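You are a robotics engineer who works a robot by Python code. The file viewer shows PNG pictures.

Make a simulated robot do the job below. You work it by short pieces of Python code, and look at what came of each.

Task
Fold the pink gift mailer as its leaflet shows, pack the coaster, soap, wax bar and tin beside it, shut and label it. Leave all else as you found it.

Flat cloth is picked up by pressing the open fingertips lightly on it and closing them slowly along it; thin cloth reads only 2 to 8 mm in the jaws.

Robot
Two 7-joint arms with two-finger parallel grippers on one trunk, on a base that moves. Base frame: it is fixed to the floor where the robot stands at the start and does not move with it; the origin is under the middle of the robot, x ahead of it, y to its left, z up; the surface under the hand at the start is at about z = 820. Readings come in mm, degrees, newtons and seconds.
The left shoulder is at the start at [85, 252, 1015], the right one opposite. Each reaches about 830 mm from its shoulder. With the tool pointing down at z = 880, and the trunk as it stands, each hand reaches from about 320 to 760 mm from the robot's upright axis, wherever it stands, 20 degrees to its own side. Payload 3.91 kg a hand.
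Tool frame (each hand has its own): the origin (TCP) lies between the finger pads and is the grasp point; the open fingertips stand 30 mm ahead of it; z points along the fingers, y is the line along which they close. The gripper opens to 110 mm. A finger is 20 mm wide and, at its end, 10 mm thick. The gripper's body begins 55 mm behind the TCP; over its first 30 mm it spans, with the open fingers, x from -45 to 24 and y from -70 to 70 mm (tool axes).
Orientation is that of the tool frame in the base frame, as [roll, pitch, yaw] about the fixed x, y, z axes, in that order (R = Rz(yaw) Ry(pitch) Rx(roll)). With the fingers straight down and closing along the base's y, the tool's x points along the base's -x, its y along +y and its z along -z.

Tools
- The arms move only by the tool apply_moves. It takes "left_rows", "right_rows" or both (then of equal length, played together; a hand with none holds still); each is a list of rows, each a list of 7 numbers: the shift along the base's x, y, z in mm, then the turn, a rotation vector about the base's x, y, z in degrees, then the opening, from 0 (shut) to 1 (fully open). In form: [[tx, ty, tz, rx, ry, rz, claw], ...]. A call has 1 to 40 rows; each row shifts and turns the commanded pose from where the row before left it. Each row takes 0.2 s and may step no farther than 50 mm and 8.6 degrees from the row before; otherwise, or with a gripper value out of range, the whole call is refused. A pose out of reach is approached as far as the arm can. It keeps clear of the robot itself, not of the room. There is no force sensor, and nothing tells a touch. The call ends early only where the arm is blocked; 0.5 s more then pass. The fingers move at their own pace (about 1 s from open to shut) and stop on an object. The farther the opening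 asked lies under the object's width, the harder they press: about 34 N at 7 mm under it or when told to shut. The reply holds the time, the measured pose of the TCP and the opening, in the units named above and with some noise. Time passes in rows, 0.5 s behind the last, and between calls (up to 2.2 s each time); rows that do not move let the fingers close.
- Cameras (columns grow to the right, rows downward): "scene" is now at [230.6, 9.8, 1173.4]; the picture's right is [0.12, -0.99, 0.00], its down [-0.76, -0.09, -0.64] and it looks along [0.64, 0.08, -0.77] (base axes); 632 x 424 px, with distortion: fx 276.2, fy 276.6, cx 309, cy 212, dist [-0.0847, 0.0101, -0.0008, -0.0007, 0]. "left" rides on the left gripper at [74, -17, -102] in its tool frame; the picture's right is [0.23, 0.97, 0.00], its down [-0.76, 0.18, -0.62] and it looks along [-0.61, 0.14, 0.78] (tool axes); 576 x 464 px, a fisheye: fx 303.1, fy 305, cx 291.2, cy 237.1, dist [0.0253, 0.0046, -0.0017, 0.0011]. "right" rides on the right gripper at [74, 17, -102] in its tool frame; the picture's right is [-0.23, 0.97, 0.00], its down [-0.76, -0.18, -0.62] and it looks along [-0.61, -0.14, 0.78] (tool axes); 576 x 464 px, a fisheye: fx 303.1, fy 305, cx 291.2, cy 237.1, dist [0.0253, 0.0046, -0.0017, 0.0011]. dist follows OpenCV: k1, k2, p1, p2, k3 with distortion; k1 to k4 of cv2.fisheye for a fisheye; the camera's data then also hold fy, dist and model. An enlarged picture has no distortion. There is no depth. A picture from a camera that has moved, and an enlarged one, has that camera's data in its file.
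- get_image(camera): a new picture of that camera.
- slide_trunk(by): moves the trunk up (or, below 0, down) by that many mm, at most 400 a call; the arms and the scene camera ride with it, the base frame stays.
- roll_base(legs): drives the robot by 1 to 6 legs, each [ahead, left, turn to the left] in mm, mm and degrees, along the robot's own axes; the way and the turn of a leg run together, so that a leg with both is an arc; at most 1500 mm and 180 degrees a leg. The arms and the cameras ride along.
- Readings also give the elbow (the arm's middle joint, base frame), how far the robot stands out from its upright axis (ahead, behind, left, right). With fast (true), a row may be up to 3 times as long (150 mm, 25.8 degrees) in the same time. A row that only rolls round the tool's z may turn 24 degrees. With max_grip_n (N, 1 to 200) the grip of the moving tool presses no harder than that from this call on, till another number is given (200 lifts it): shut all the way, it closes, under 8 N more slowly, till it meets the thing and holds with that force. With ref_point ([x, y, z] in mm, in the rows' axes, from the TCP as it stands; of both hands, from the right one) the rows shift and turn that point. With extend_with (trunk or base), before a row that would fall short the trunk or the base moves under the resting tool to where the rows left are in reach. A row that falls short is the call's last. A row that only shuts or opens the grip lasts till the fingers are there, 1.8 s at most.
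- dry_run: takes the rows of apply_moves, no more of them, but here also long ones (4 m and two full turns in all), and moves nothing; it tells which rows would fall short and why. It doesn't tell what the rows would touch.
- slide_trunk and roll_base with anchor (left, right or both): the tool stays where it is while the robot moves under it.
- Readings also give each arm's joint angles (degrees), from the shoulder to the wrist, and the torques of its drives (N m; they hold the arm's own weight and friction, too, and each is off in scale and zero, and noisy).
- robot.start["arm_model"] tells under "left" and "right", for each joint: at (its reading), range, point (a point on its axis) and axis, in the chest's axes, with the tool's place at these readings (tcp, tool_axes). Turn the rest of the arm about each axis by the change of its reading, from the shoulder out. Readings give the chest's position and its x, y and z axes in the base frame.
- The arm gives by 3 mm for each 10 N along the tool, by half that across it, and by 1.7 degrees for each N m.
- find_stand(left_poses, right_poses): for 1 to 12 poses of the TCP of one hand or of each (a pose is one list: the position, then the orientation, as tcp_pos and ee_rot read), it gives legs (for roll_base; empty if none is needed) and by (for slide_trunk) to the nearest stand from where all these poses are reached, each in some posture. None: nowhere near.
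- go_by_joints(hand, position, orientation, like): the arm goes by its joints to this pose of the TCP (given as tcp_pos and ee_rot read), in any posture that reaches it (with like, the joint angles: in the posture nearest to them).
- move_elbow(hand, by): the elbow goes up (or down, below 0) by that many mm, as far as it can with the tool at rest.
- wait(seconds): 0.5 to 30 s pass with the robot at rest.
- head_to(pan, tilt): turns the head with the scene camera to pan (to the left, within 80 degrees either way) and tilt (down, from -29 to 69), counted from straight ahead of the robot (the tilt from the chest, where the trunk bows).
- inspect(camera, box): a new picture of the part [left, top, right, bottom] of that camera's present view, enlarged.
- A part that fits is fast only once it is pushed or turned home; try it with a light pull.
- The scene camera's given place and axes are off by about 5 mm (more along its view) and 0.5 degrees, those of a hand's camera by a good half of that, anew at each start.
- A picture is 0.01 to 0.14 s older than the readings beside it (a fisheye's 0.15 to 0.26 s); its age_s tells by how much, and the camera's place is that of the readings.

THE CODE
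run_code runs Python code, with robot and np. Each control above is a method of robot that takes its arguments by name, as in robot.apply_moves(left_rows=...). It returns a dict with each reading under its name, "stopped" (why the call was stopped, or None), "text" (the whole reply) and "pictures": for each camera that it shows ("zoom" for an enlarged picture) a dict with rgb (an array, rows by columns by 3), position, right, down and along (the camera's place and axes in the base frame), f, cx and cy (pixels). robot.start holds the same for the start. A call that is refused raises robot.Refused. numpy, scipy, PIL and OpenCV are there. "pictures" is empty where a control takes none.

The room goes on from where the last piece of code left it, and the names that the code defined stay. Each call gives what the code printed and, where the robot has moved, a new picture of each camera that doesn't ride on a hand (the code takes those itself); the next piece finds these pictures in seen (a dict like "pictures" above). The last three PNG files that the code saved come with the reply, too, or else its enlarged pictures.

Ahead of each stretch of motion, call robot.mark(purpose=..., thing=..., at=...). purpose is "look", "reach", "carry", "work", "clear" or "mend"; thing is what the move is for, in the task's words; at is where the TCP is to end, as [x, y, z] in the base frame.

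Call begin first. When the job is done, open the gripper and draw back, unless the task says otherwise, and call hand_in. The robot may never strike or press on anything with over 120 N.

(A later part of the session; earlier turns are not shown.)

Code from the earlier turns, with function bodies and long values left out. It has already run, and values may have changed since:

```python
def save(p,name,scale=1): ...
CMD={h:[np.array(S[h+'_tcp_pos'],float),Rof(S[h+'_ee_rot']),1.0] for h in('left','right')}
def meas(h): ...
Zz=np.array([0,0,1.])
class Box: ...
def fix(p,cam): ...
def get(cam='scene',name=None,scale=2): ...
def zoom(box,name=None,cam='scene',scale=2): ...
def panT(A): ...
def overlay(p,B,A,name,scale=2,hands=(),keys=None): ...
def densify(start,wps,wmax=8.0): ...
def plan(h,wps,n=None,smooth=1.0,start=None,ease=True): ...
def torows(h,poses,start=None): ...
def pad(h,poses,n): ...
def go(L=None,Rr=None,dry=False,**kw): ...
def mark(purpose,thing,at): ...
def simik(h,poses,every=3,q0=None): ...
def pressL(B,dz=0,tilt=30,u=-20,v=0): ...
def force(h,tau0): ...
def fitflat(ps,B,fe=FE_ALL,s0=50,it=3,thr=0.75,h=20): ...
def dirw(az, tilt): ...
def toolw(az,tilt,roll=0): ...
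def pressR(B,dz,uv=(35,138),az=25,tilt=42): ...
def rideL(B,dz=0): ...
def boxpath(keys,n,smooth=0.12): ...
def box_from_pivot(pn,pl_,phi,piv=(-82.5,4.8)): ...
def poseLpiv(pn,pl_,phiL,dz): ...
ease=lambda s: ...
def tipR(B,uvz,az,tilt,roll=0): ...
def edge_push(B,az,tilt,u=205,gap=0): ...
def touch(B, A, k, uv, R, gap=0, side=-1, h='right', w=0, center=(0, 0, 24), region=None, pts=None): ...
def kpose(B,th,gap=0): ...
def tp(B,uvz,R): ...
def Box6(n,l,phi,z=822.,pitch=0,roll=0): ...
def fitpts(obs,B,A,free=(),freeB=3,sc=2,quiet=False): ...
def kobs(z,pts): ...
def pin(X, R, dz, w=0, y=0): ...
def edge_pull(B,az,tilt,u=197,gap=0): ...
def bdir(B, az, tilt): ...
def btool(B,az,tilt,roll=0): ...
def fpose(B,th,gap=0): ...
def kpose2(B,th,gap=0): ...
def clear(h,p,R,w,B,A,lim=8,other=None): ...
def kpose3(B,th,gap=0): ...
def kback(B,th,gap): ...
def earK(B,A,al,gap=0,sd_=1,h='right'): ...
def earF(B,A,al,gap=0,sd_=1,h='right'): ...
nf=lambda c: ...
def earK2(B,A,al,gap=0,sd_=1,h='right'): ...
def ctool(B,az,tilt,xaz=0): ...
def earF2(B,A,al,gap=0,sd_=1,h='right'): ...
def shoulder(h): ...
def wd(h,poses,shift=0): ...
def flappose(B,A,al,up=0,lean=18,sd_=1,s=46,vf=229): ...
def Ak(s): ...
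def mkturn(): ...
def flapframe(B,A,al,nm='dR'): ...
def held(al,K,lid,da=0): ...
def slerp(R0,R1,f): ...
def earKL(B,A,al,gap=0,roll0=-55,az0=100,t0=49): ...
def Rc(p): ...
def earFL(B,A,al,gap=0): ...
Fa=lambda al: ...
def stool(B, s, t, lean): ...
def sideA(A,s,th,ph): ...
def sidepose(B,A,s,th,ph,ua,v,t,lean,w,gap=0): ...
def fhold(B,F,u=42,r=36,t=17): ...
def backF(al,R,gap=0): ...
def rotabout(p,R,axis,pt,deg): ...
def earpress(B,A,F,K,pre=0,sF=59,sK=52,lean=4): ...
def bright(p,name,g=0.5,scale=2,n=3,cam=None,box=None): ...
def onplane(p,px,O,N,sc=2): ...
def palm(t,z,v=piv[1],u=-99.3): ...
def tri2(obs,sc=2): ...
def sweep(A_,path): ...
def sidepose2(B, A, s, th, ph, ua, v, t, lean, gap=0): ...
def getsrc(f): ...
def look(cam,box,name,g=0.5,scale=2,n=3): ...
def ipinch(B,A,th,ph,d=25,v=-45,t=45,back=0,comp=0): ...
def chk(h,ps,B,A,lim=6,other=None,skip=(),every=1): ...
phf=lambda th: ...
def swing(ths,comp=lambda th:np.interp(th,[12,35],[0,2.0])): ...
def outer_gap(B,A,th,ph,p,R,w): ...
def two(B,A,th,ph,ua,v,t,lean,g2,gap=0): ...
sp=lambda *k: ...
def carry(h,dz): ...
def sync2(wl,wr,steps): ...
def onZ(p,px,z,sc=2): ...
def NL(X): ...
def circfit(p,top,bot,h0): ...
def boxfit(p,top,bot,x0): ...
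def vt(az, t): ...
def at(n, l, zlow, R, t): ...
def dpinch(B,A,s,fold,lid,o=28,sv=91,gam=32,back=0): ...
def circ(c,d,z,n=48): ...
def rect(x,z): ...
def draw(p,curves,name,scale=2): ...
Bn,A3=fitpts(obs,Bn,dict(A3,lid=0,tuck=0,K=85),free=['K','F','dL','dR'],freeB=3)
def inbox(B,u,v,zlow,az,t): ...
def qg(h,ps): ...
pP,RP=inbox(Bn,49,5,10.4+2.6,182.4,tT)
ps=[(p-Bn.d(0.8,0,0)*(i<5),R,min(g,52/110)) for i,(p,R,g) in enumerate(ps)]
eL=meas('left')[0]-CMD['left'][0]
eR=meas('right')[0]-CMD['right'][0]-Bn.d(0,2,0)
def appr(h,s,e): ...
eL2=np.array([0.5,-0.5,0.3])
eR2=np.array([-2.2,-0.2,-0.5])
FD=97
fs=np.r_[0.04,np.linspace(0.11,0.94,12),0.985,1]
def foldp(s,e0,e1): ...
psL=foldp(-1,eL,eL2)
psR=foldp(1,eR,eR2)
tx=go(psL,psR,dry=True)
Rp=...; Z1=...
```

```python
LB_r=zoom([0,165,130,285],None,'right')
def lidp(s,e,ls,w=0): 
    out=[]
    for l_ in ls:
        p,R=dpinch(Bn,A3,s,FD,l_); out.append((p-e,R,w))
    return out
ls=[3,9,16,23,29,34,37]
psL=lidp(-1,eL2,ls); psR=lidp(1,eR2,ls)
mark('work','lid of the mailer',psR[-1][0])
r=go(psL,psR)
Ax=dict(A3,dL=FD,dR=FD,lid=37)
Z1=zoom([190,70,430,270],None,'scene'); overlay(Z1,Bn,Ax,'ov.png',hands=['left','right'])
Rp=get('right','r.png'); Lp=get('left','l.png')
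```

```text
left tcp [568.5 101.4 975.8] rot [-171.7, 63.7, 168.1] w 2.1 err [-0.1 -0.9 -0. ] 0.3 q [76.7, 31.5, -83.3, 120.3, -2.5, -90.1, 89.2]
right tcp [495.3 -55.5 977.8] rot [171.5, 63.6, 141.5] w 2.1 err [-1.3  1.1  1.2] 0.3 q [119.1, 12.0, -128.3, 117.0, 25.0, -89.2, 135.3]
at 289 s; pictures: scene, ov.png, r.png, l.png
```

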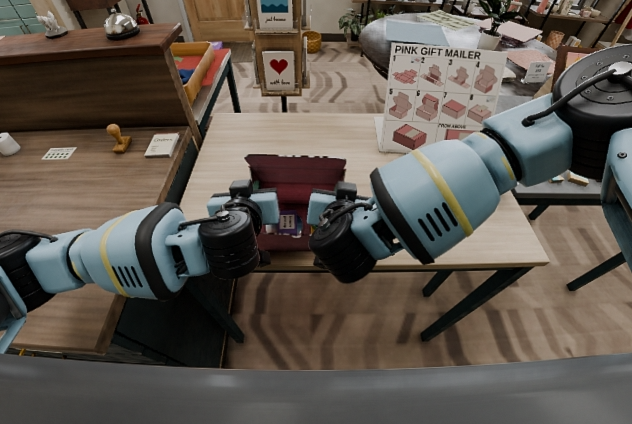

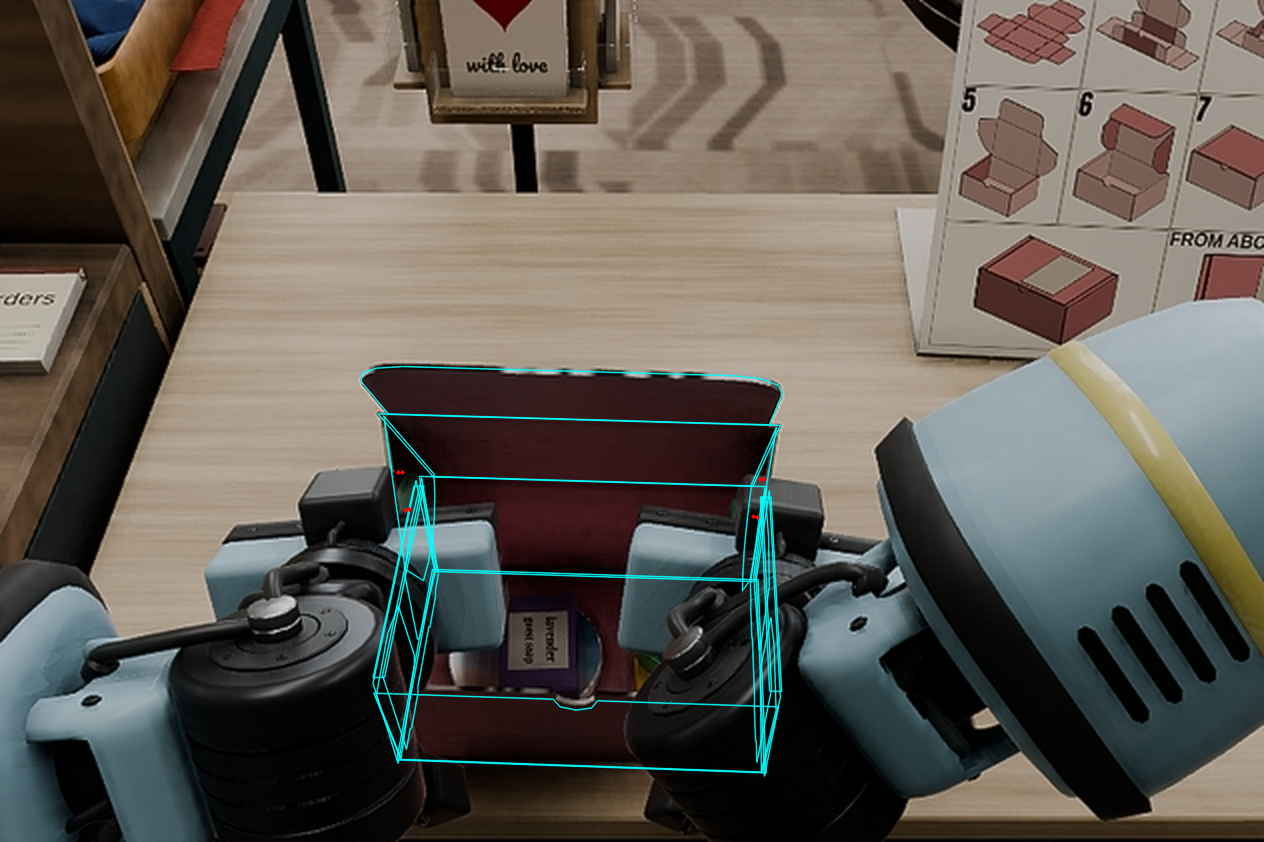

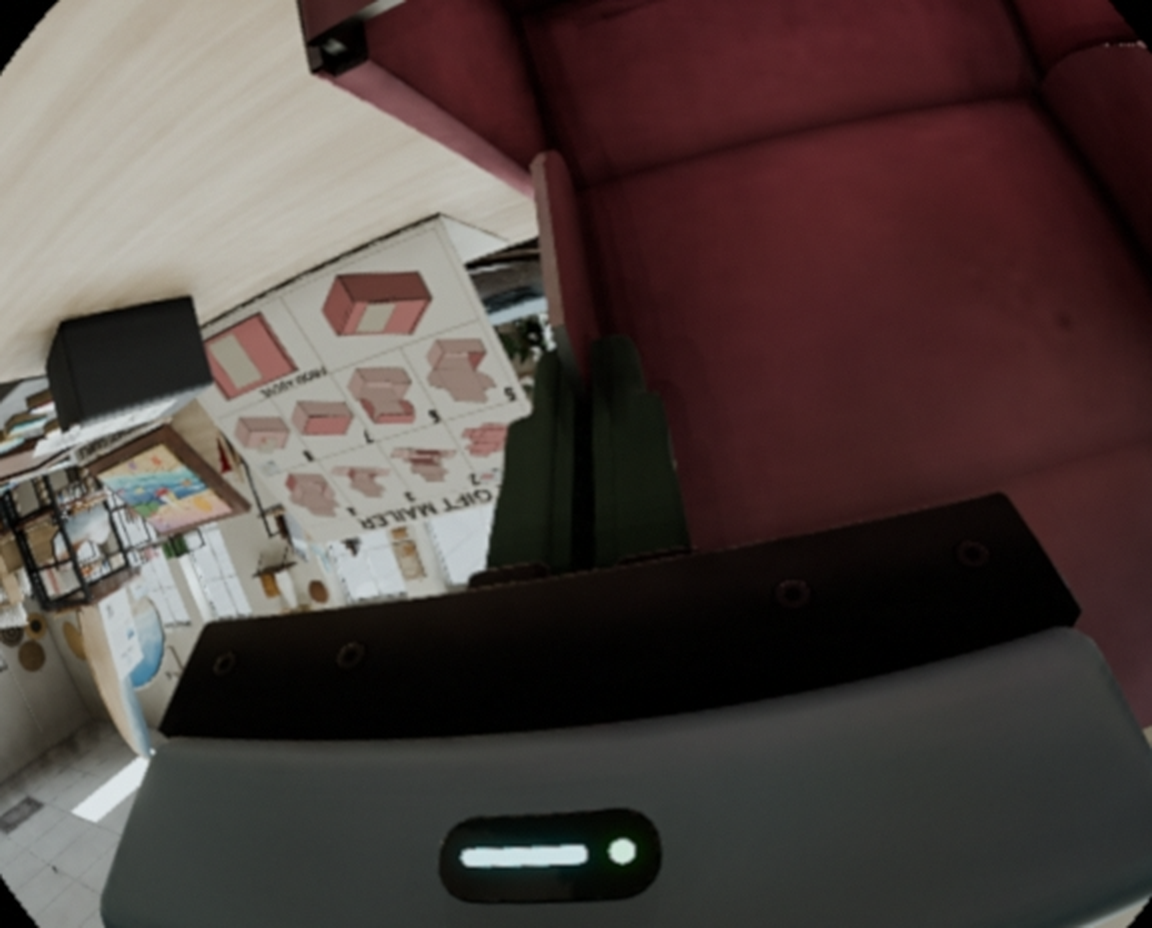

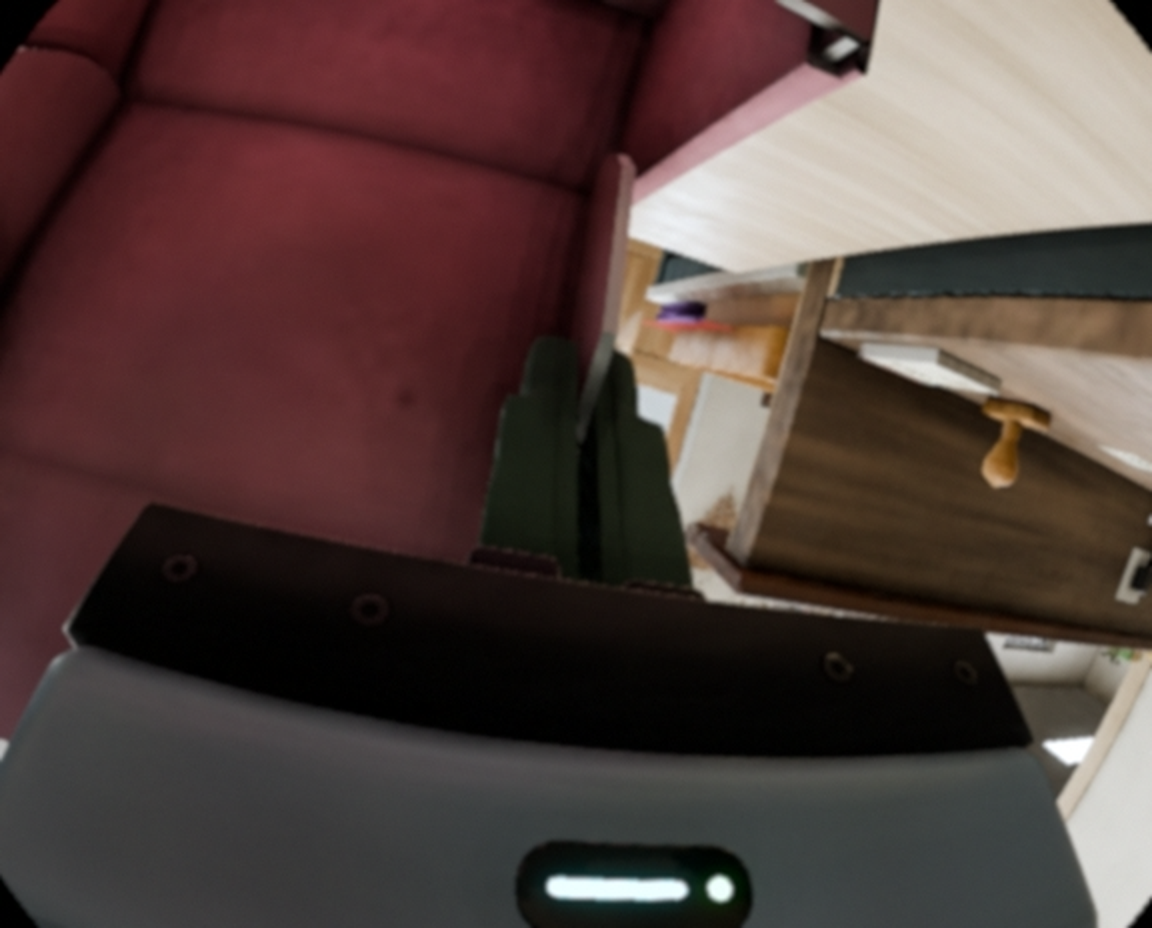

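```python
ls=[41,47,53,57.5,59]
psL=lidp(-1,eL2,ls); psR=lidp(1,eR2,ls)
Bt=Box(Bn.n+5,Bn.l,Bn.phi); At=dict(A3,dL=FD,dR=FD,K=88.5,lid=59-3.6)
print({k:v for k,v in clear('right',psR[-1][0],psR[-1][1],12,Bt,At,25,other=('left',psL[-1][0],psL[-1][1],12)).items()})
tx=go(psL,psR,dry=True)
if 'every row' in tx:
    mark('work','lid of the mailer',psR[-1][0])
    r=go(psL,psR)
    Z1=zoom([190,90,430,290],None,'scene'); overlay(Z1,Bt,At,'ov.png',hands=['left','right'])
    Rp=get('right'); overlay(Rp,Bt,At,'r.png'); Lp=get('left'); overlay(Lp,Bt,At,'l.png')
```

```text
{'f+:lid': 15.2, 'f+:dR': 6.2, 'f-:F': 24.6, 'f-:lid': 18.1, 'f-:eFR': 23.4, 'f-:dR': 4.0, 'f-:oR': 19.4, 'f-:rR': 18.5, 'f-:iR': 19.9}
5 rows: every row is in reach
left tcp [550.5 110.3 932.1] rot [-126.2, 83.3, -147.7] w 2.2 err [ 1.2 -1.  -1.3] 0.5 q [68.3, 31.0, -94.8, 113.7, -38.6, -88.2, 103.4]
right tcp [475.8 -47.7 934.2] rot [127.7, 83.1, 98.8] w 2.1 err [-1.5 -0.1 -0. ] 0.3 q [99.5, 10.6, -130.3, 110.3, -7.3, -109.5, 134.5]
at 290 s; pictures: scene, ov.png, r.png, l.png
```

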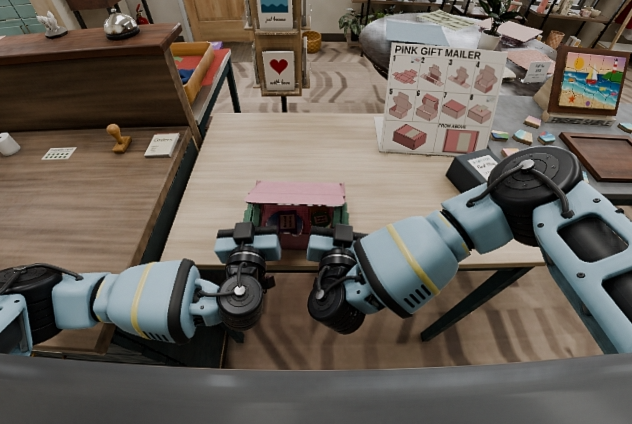

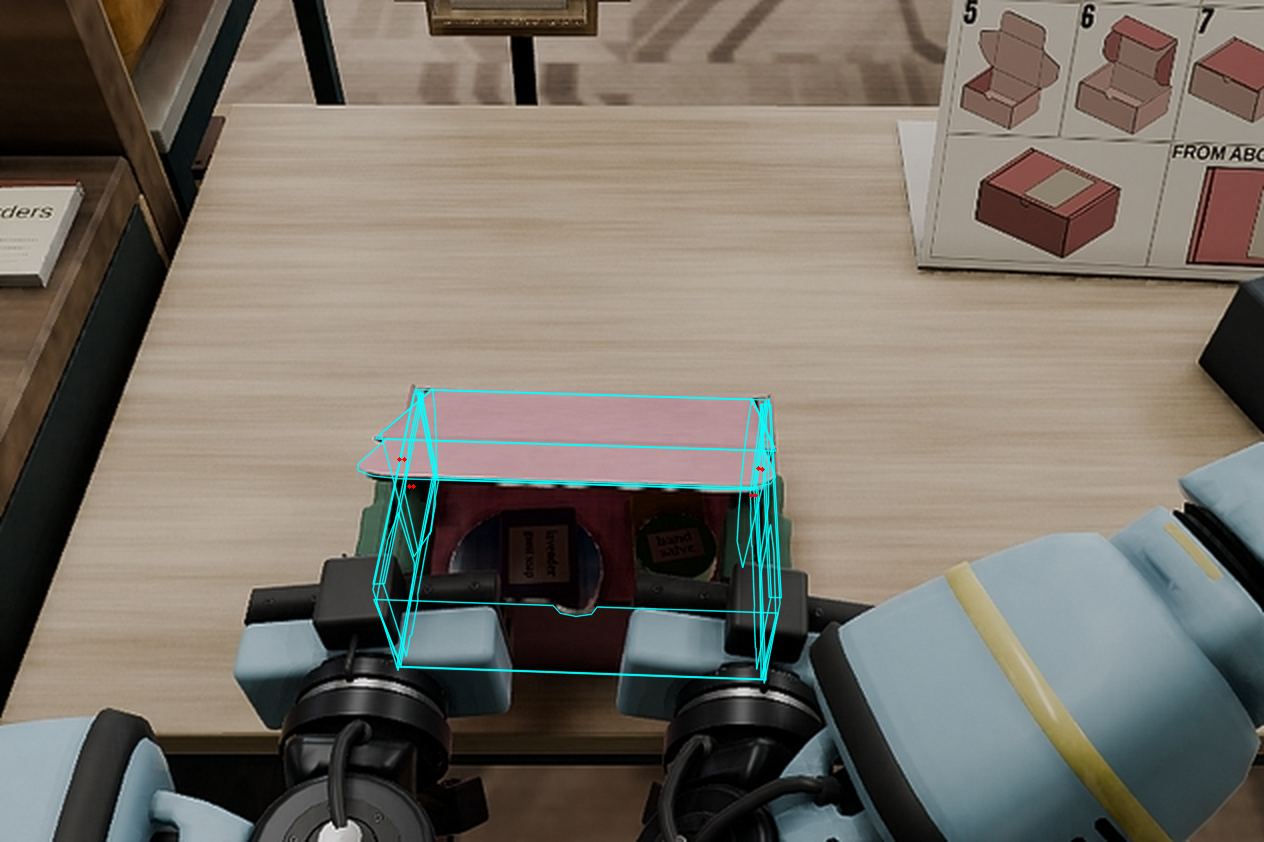

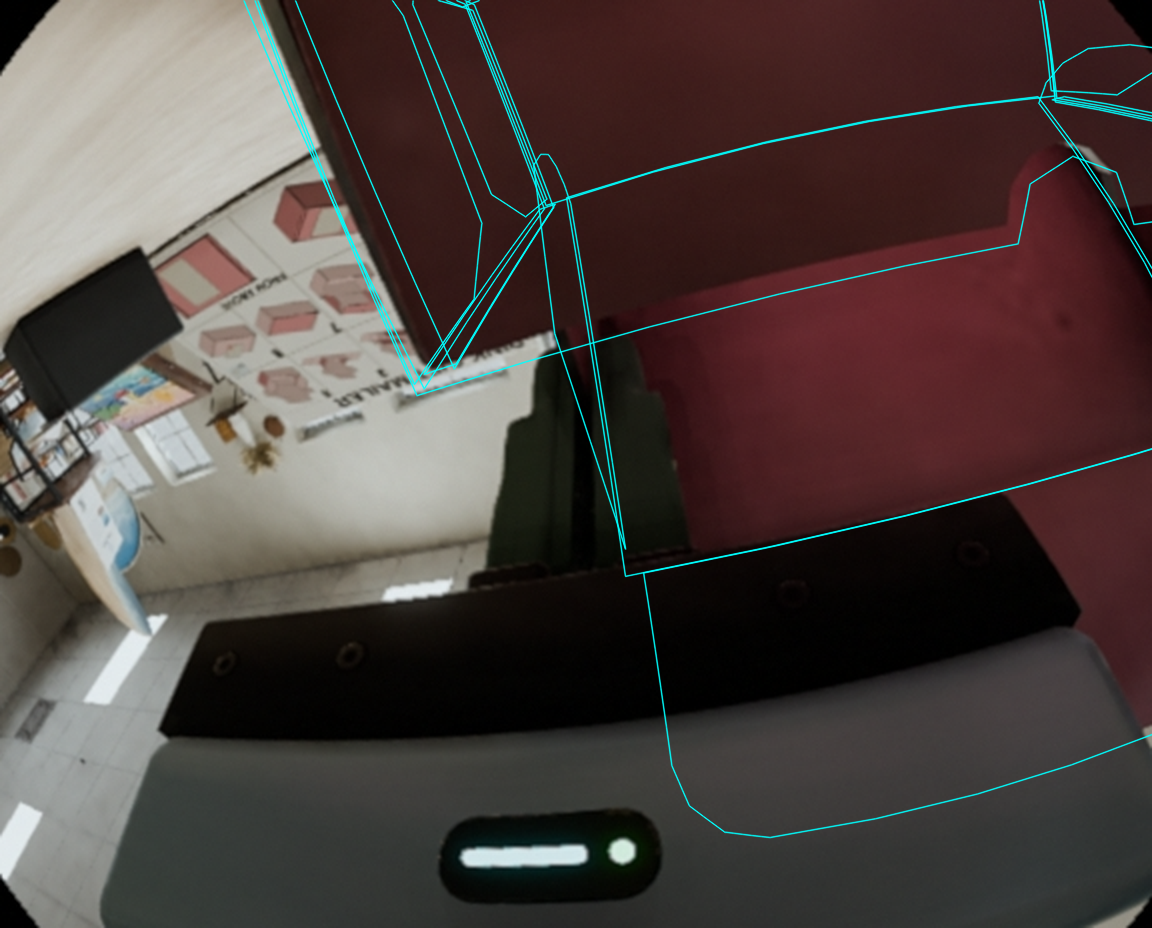

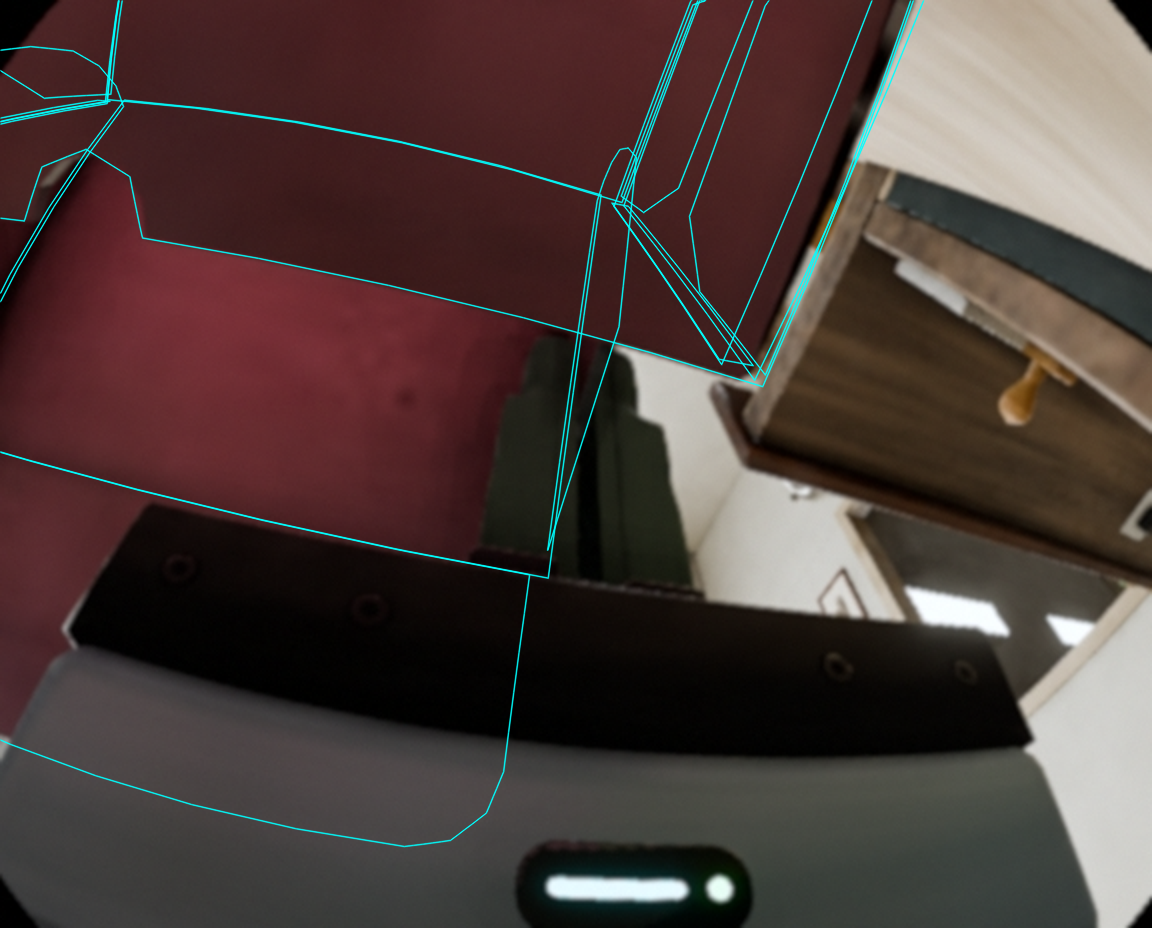

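```python
def outw(h,s,d):
    p,R,g=CMD[h]; return p+Bn.d(s*d,0,0),R
psL=[(*outw('left',-1,3),20/110)]; psR=[(*outw('right',1,3),20/110)]
mark('clear','side flaps of the lid',psR[-1][0])
r=go(psL+psL,psR+psR)
Z1=zoom([220,150,400,270],None,'scene'); overlay(Z1,Bt,At,'ov.png',hands=['left','right'])
save(Z1,'z1.png',2)
Rp=get('right'); overlay(Rp,Bt,At,'r.png'); Lp=get('left')
```

```text
left tcp [551.8 113.6 931.7] rot [-126.9, 82.9, -148.4] w 20.0 err [ 1.2 -0.4 -1.7] 0.2 q [68.4, 31.7, -94.7, 114.1, -38.3, -87.7, 103.7]
right tcp [474.1 -50.8 932.6] rot [127.9, 83.0, 99.0] w 20.2 err [-2.  -0.5 -1.6] 0.3 q [98.5, 12.1, -129.3, 110.8, -9.1, -109.3, 133.1]
at 291 s; pictures: scene, ov.png, z1.png, r.png
```

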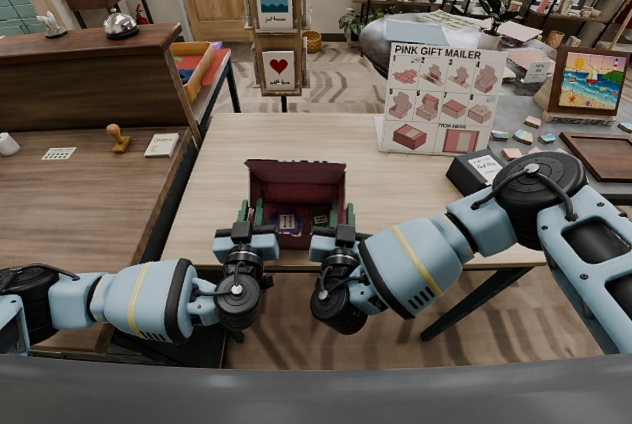

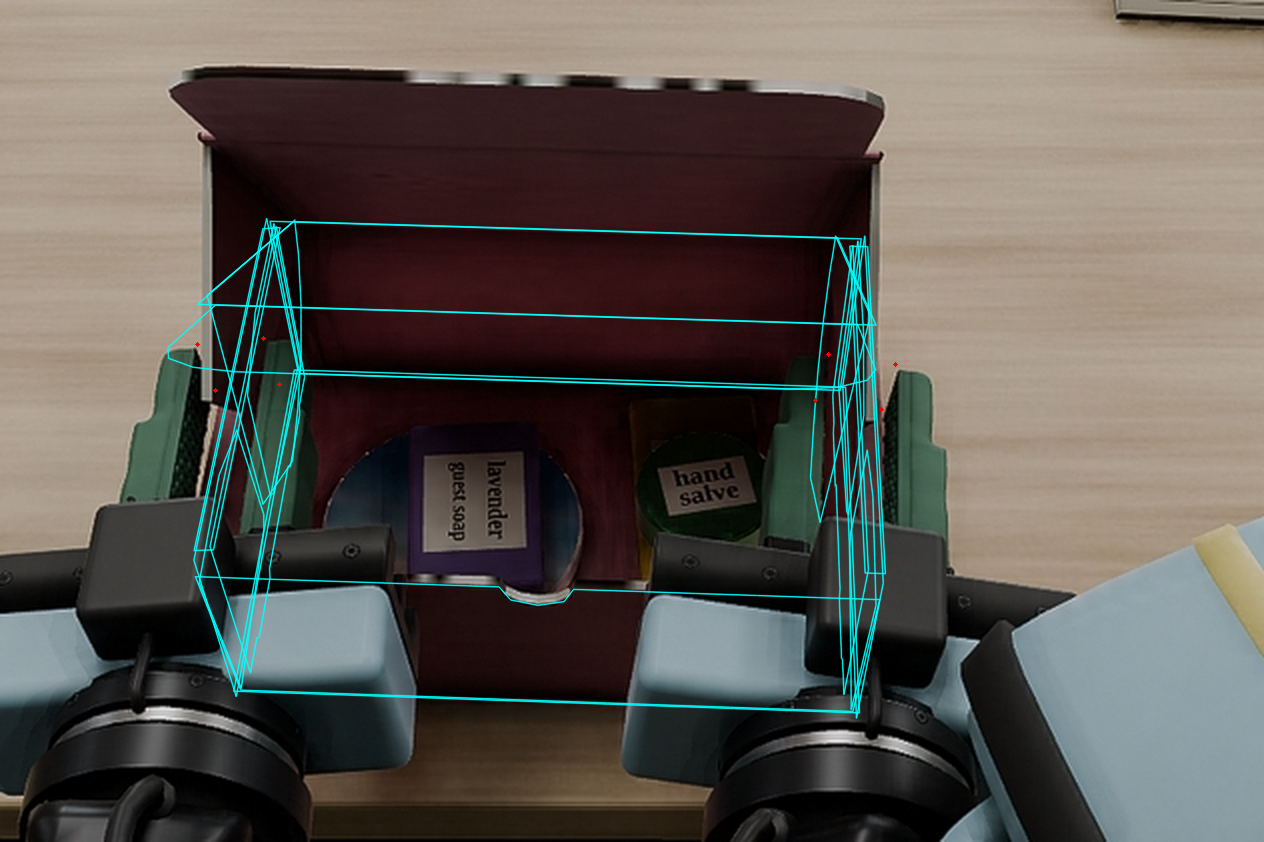

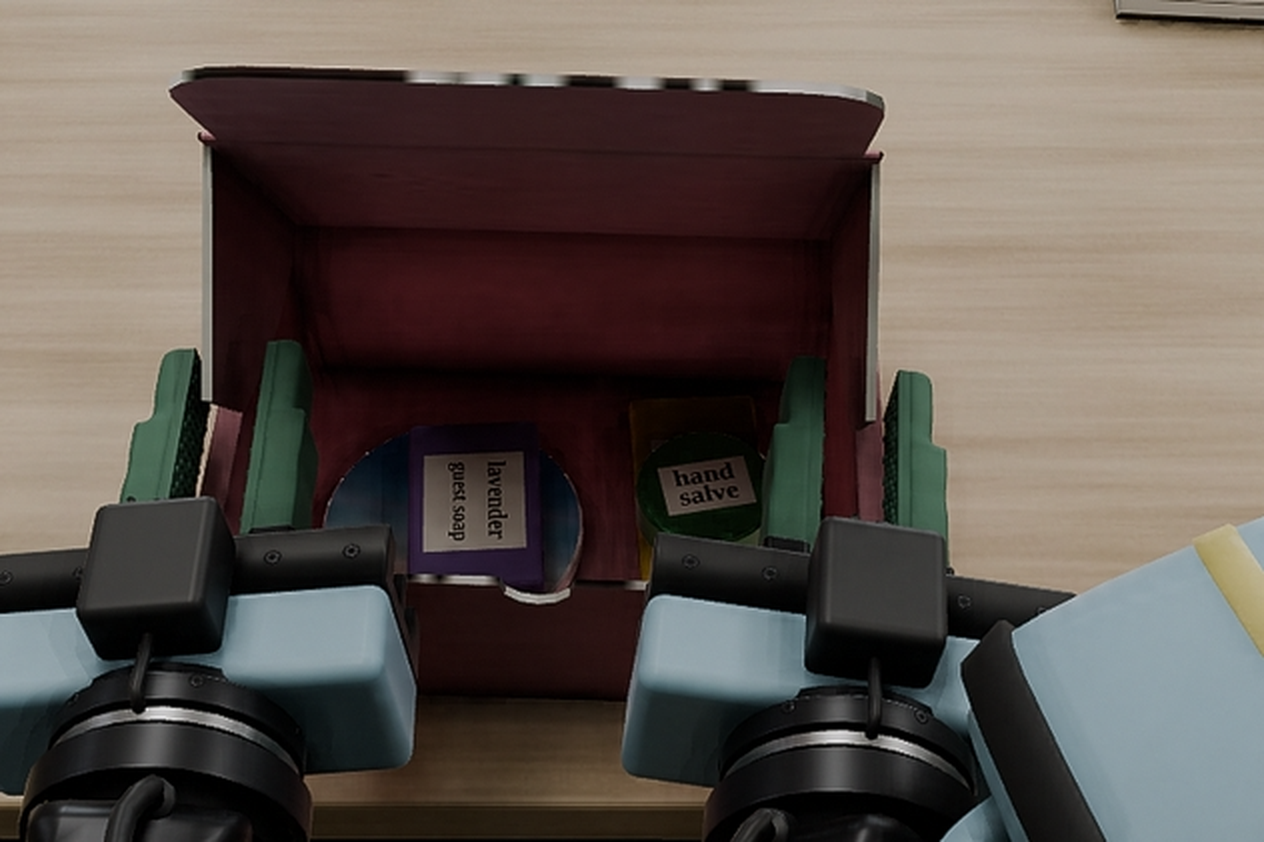

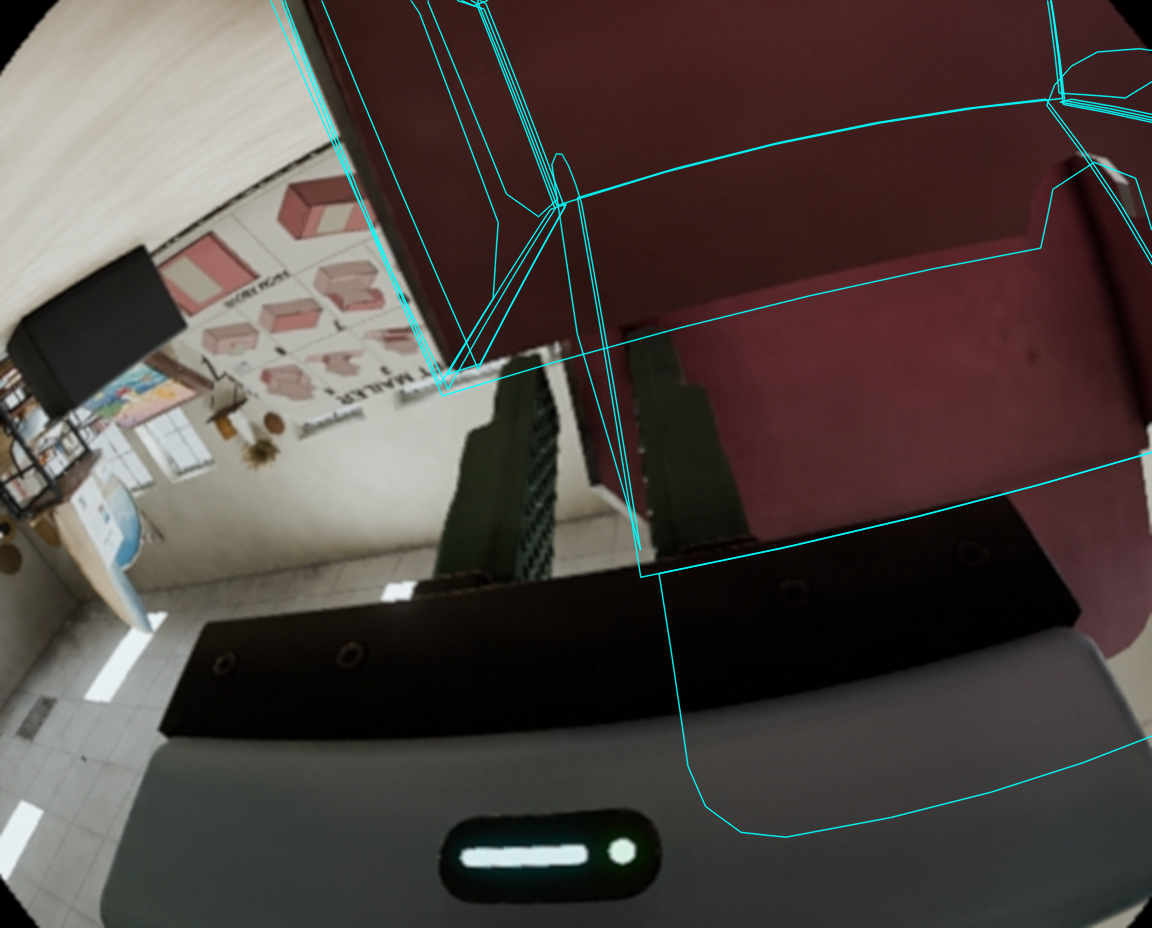

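```python
Z1=zoom([220,150,400,270],None,'scene')
Zl=fix(look('scene',[235,165,285,235],'zl.png',g=0.45),'scene'); Zr=fix(look('scene',[315,165,365,235],'zr.png',g=0.45),'scene')
Ll_=fix(look('left',[220,130,380,300],'l.png',g=0.5),'left')
```

```text
at 291 s; pictures: zl.png, zr.png, l.png
```

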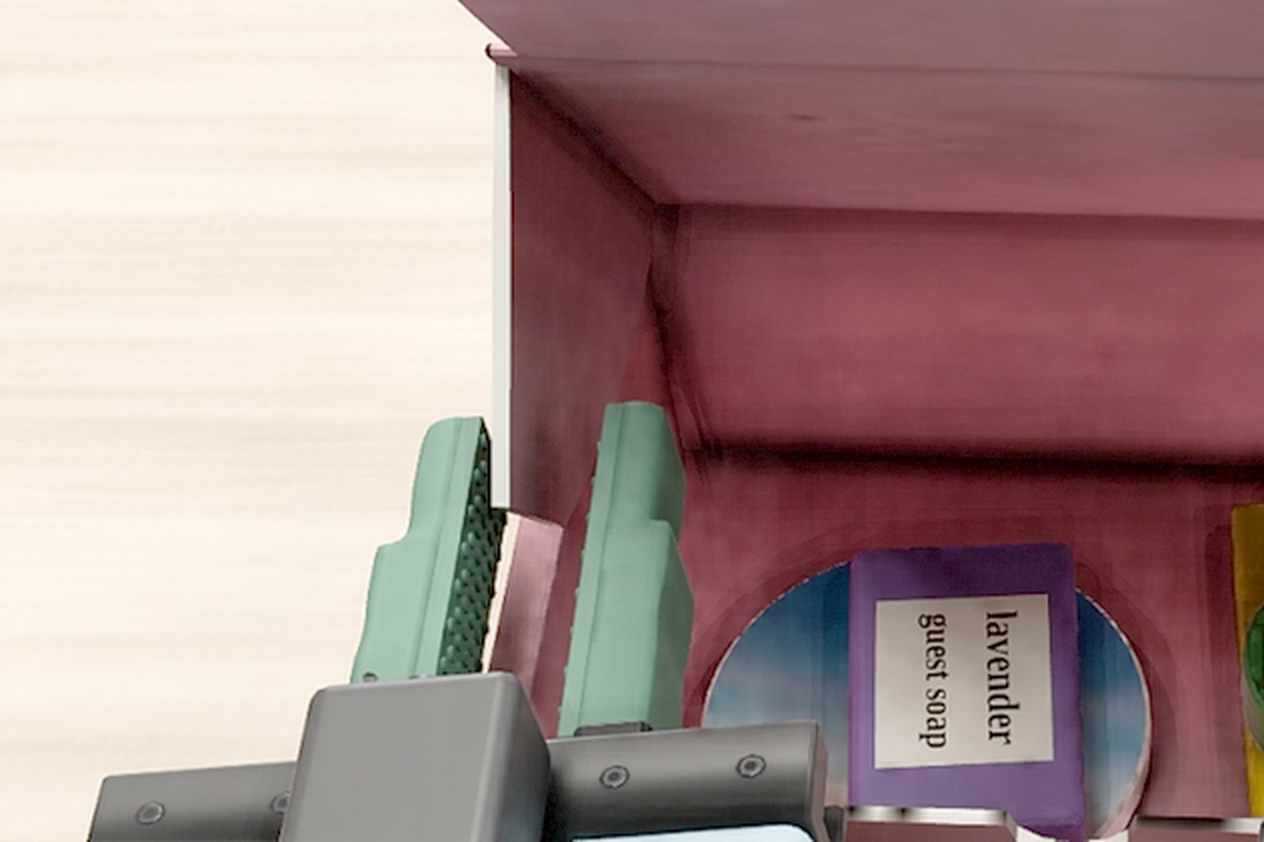

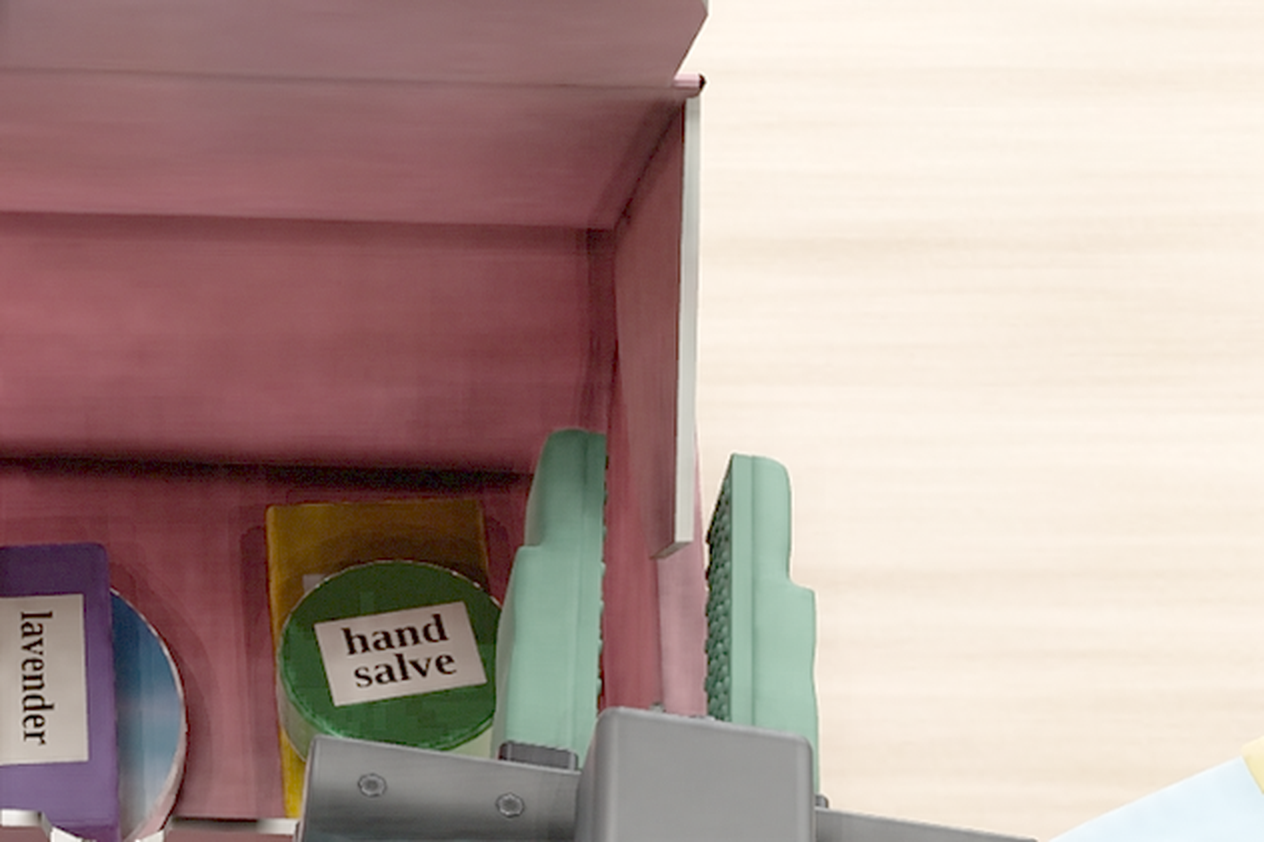

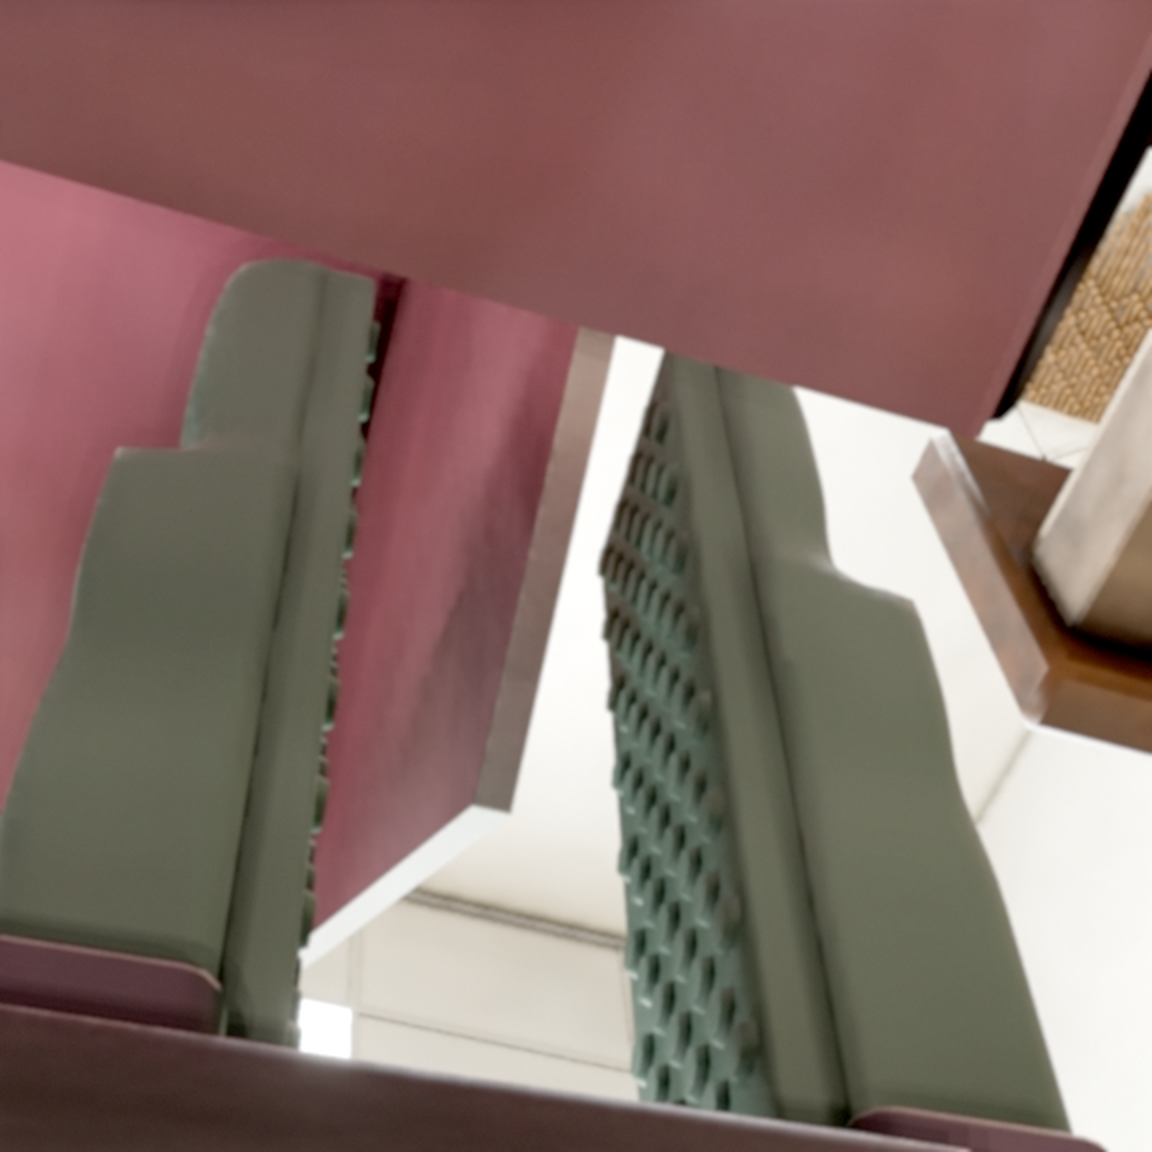

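```python
Z1=zoom([220,150,400,270],None,'scene')
Zb=fix(look('scene',[255,215,345,265],'zb.png',g=0.5),'scene')
obs=kobs(Z1,[('lid',(-93,283.5,-0.9),(202,136)),('lid',(93,283.5,-0.9),(879,156)),('tuck',(-66,356,-0.9),(215,70)),('tuck',(66,356,-0.9),(835,88)),('dL',(-162.5,251,-0.9),(207,400)),('dR',(162.5,251,-0.9),(870,419)),('lid',(-91.6,148.5,0.4),(297,226)),('lid',(91.6,148.5,0.4),(833,241)),('F',(0,-137,-0.9),(537,599))])
obs+=kobs(Ll_,[('dL',(-162.5,251,-0.9),(493,809)),('oL',(-183,-70.5,-2.2),(1005,415))])
Bt2,At2=fitpts(obs,Bt,dict(At,lid=37,dL=88.5,dR=88.5),free=['K','lid','F','dL','dR','tuck'],freeB=3)
overlay(Z1,Bt2,At2,'ov.png'); overlay(Zb,Bt2,At2,'zbo.png')
```

```text
Box(509.6,225.5,2.28,822.0) pitch 0.0 roll 0.0 {'K': 90.5, 'lid': 33.5, 'F': 86.4, 'eFL': 89.1, 'eFR': 89.1, 'eKR': 89.1, 'eKL': 89.1, 'dR': 89.0, 'dL': 88.5, 'oL': 90.0, 'rL': 83.0, 'iL': 97.0, 'oR': 90.0, 'rR': 90.0, 'iR': 90.0, 'tuck': 0.1} res [1.2 1.7 5.3 7.  0.1 0.3 0.5 0.5 0.7 0.8 1.1]
at 291 s; pictures: zb.png, ov.png, zbo.png
```

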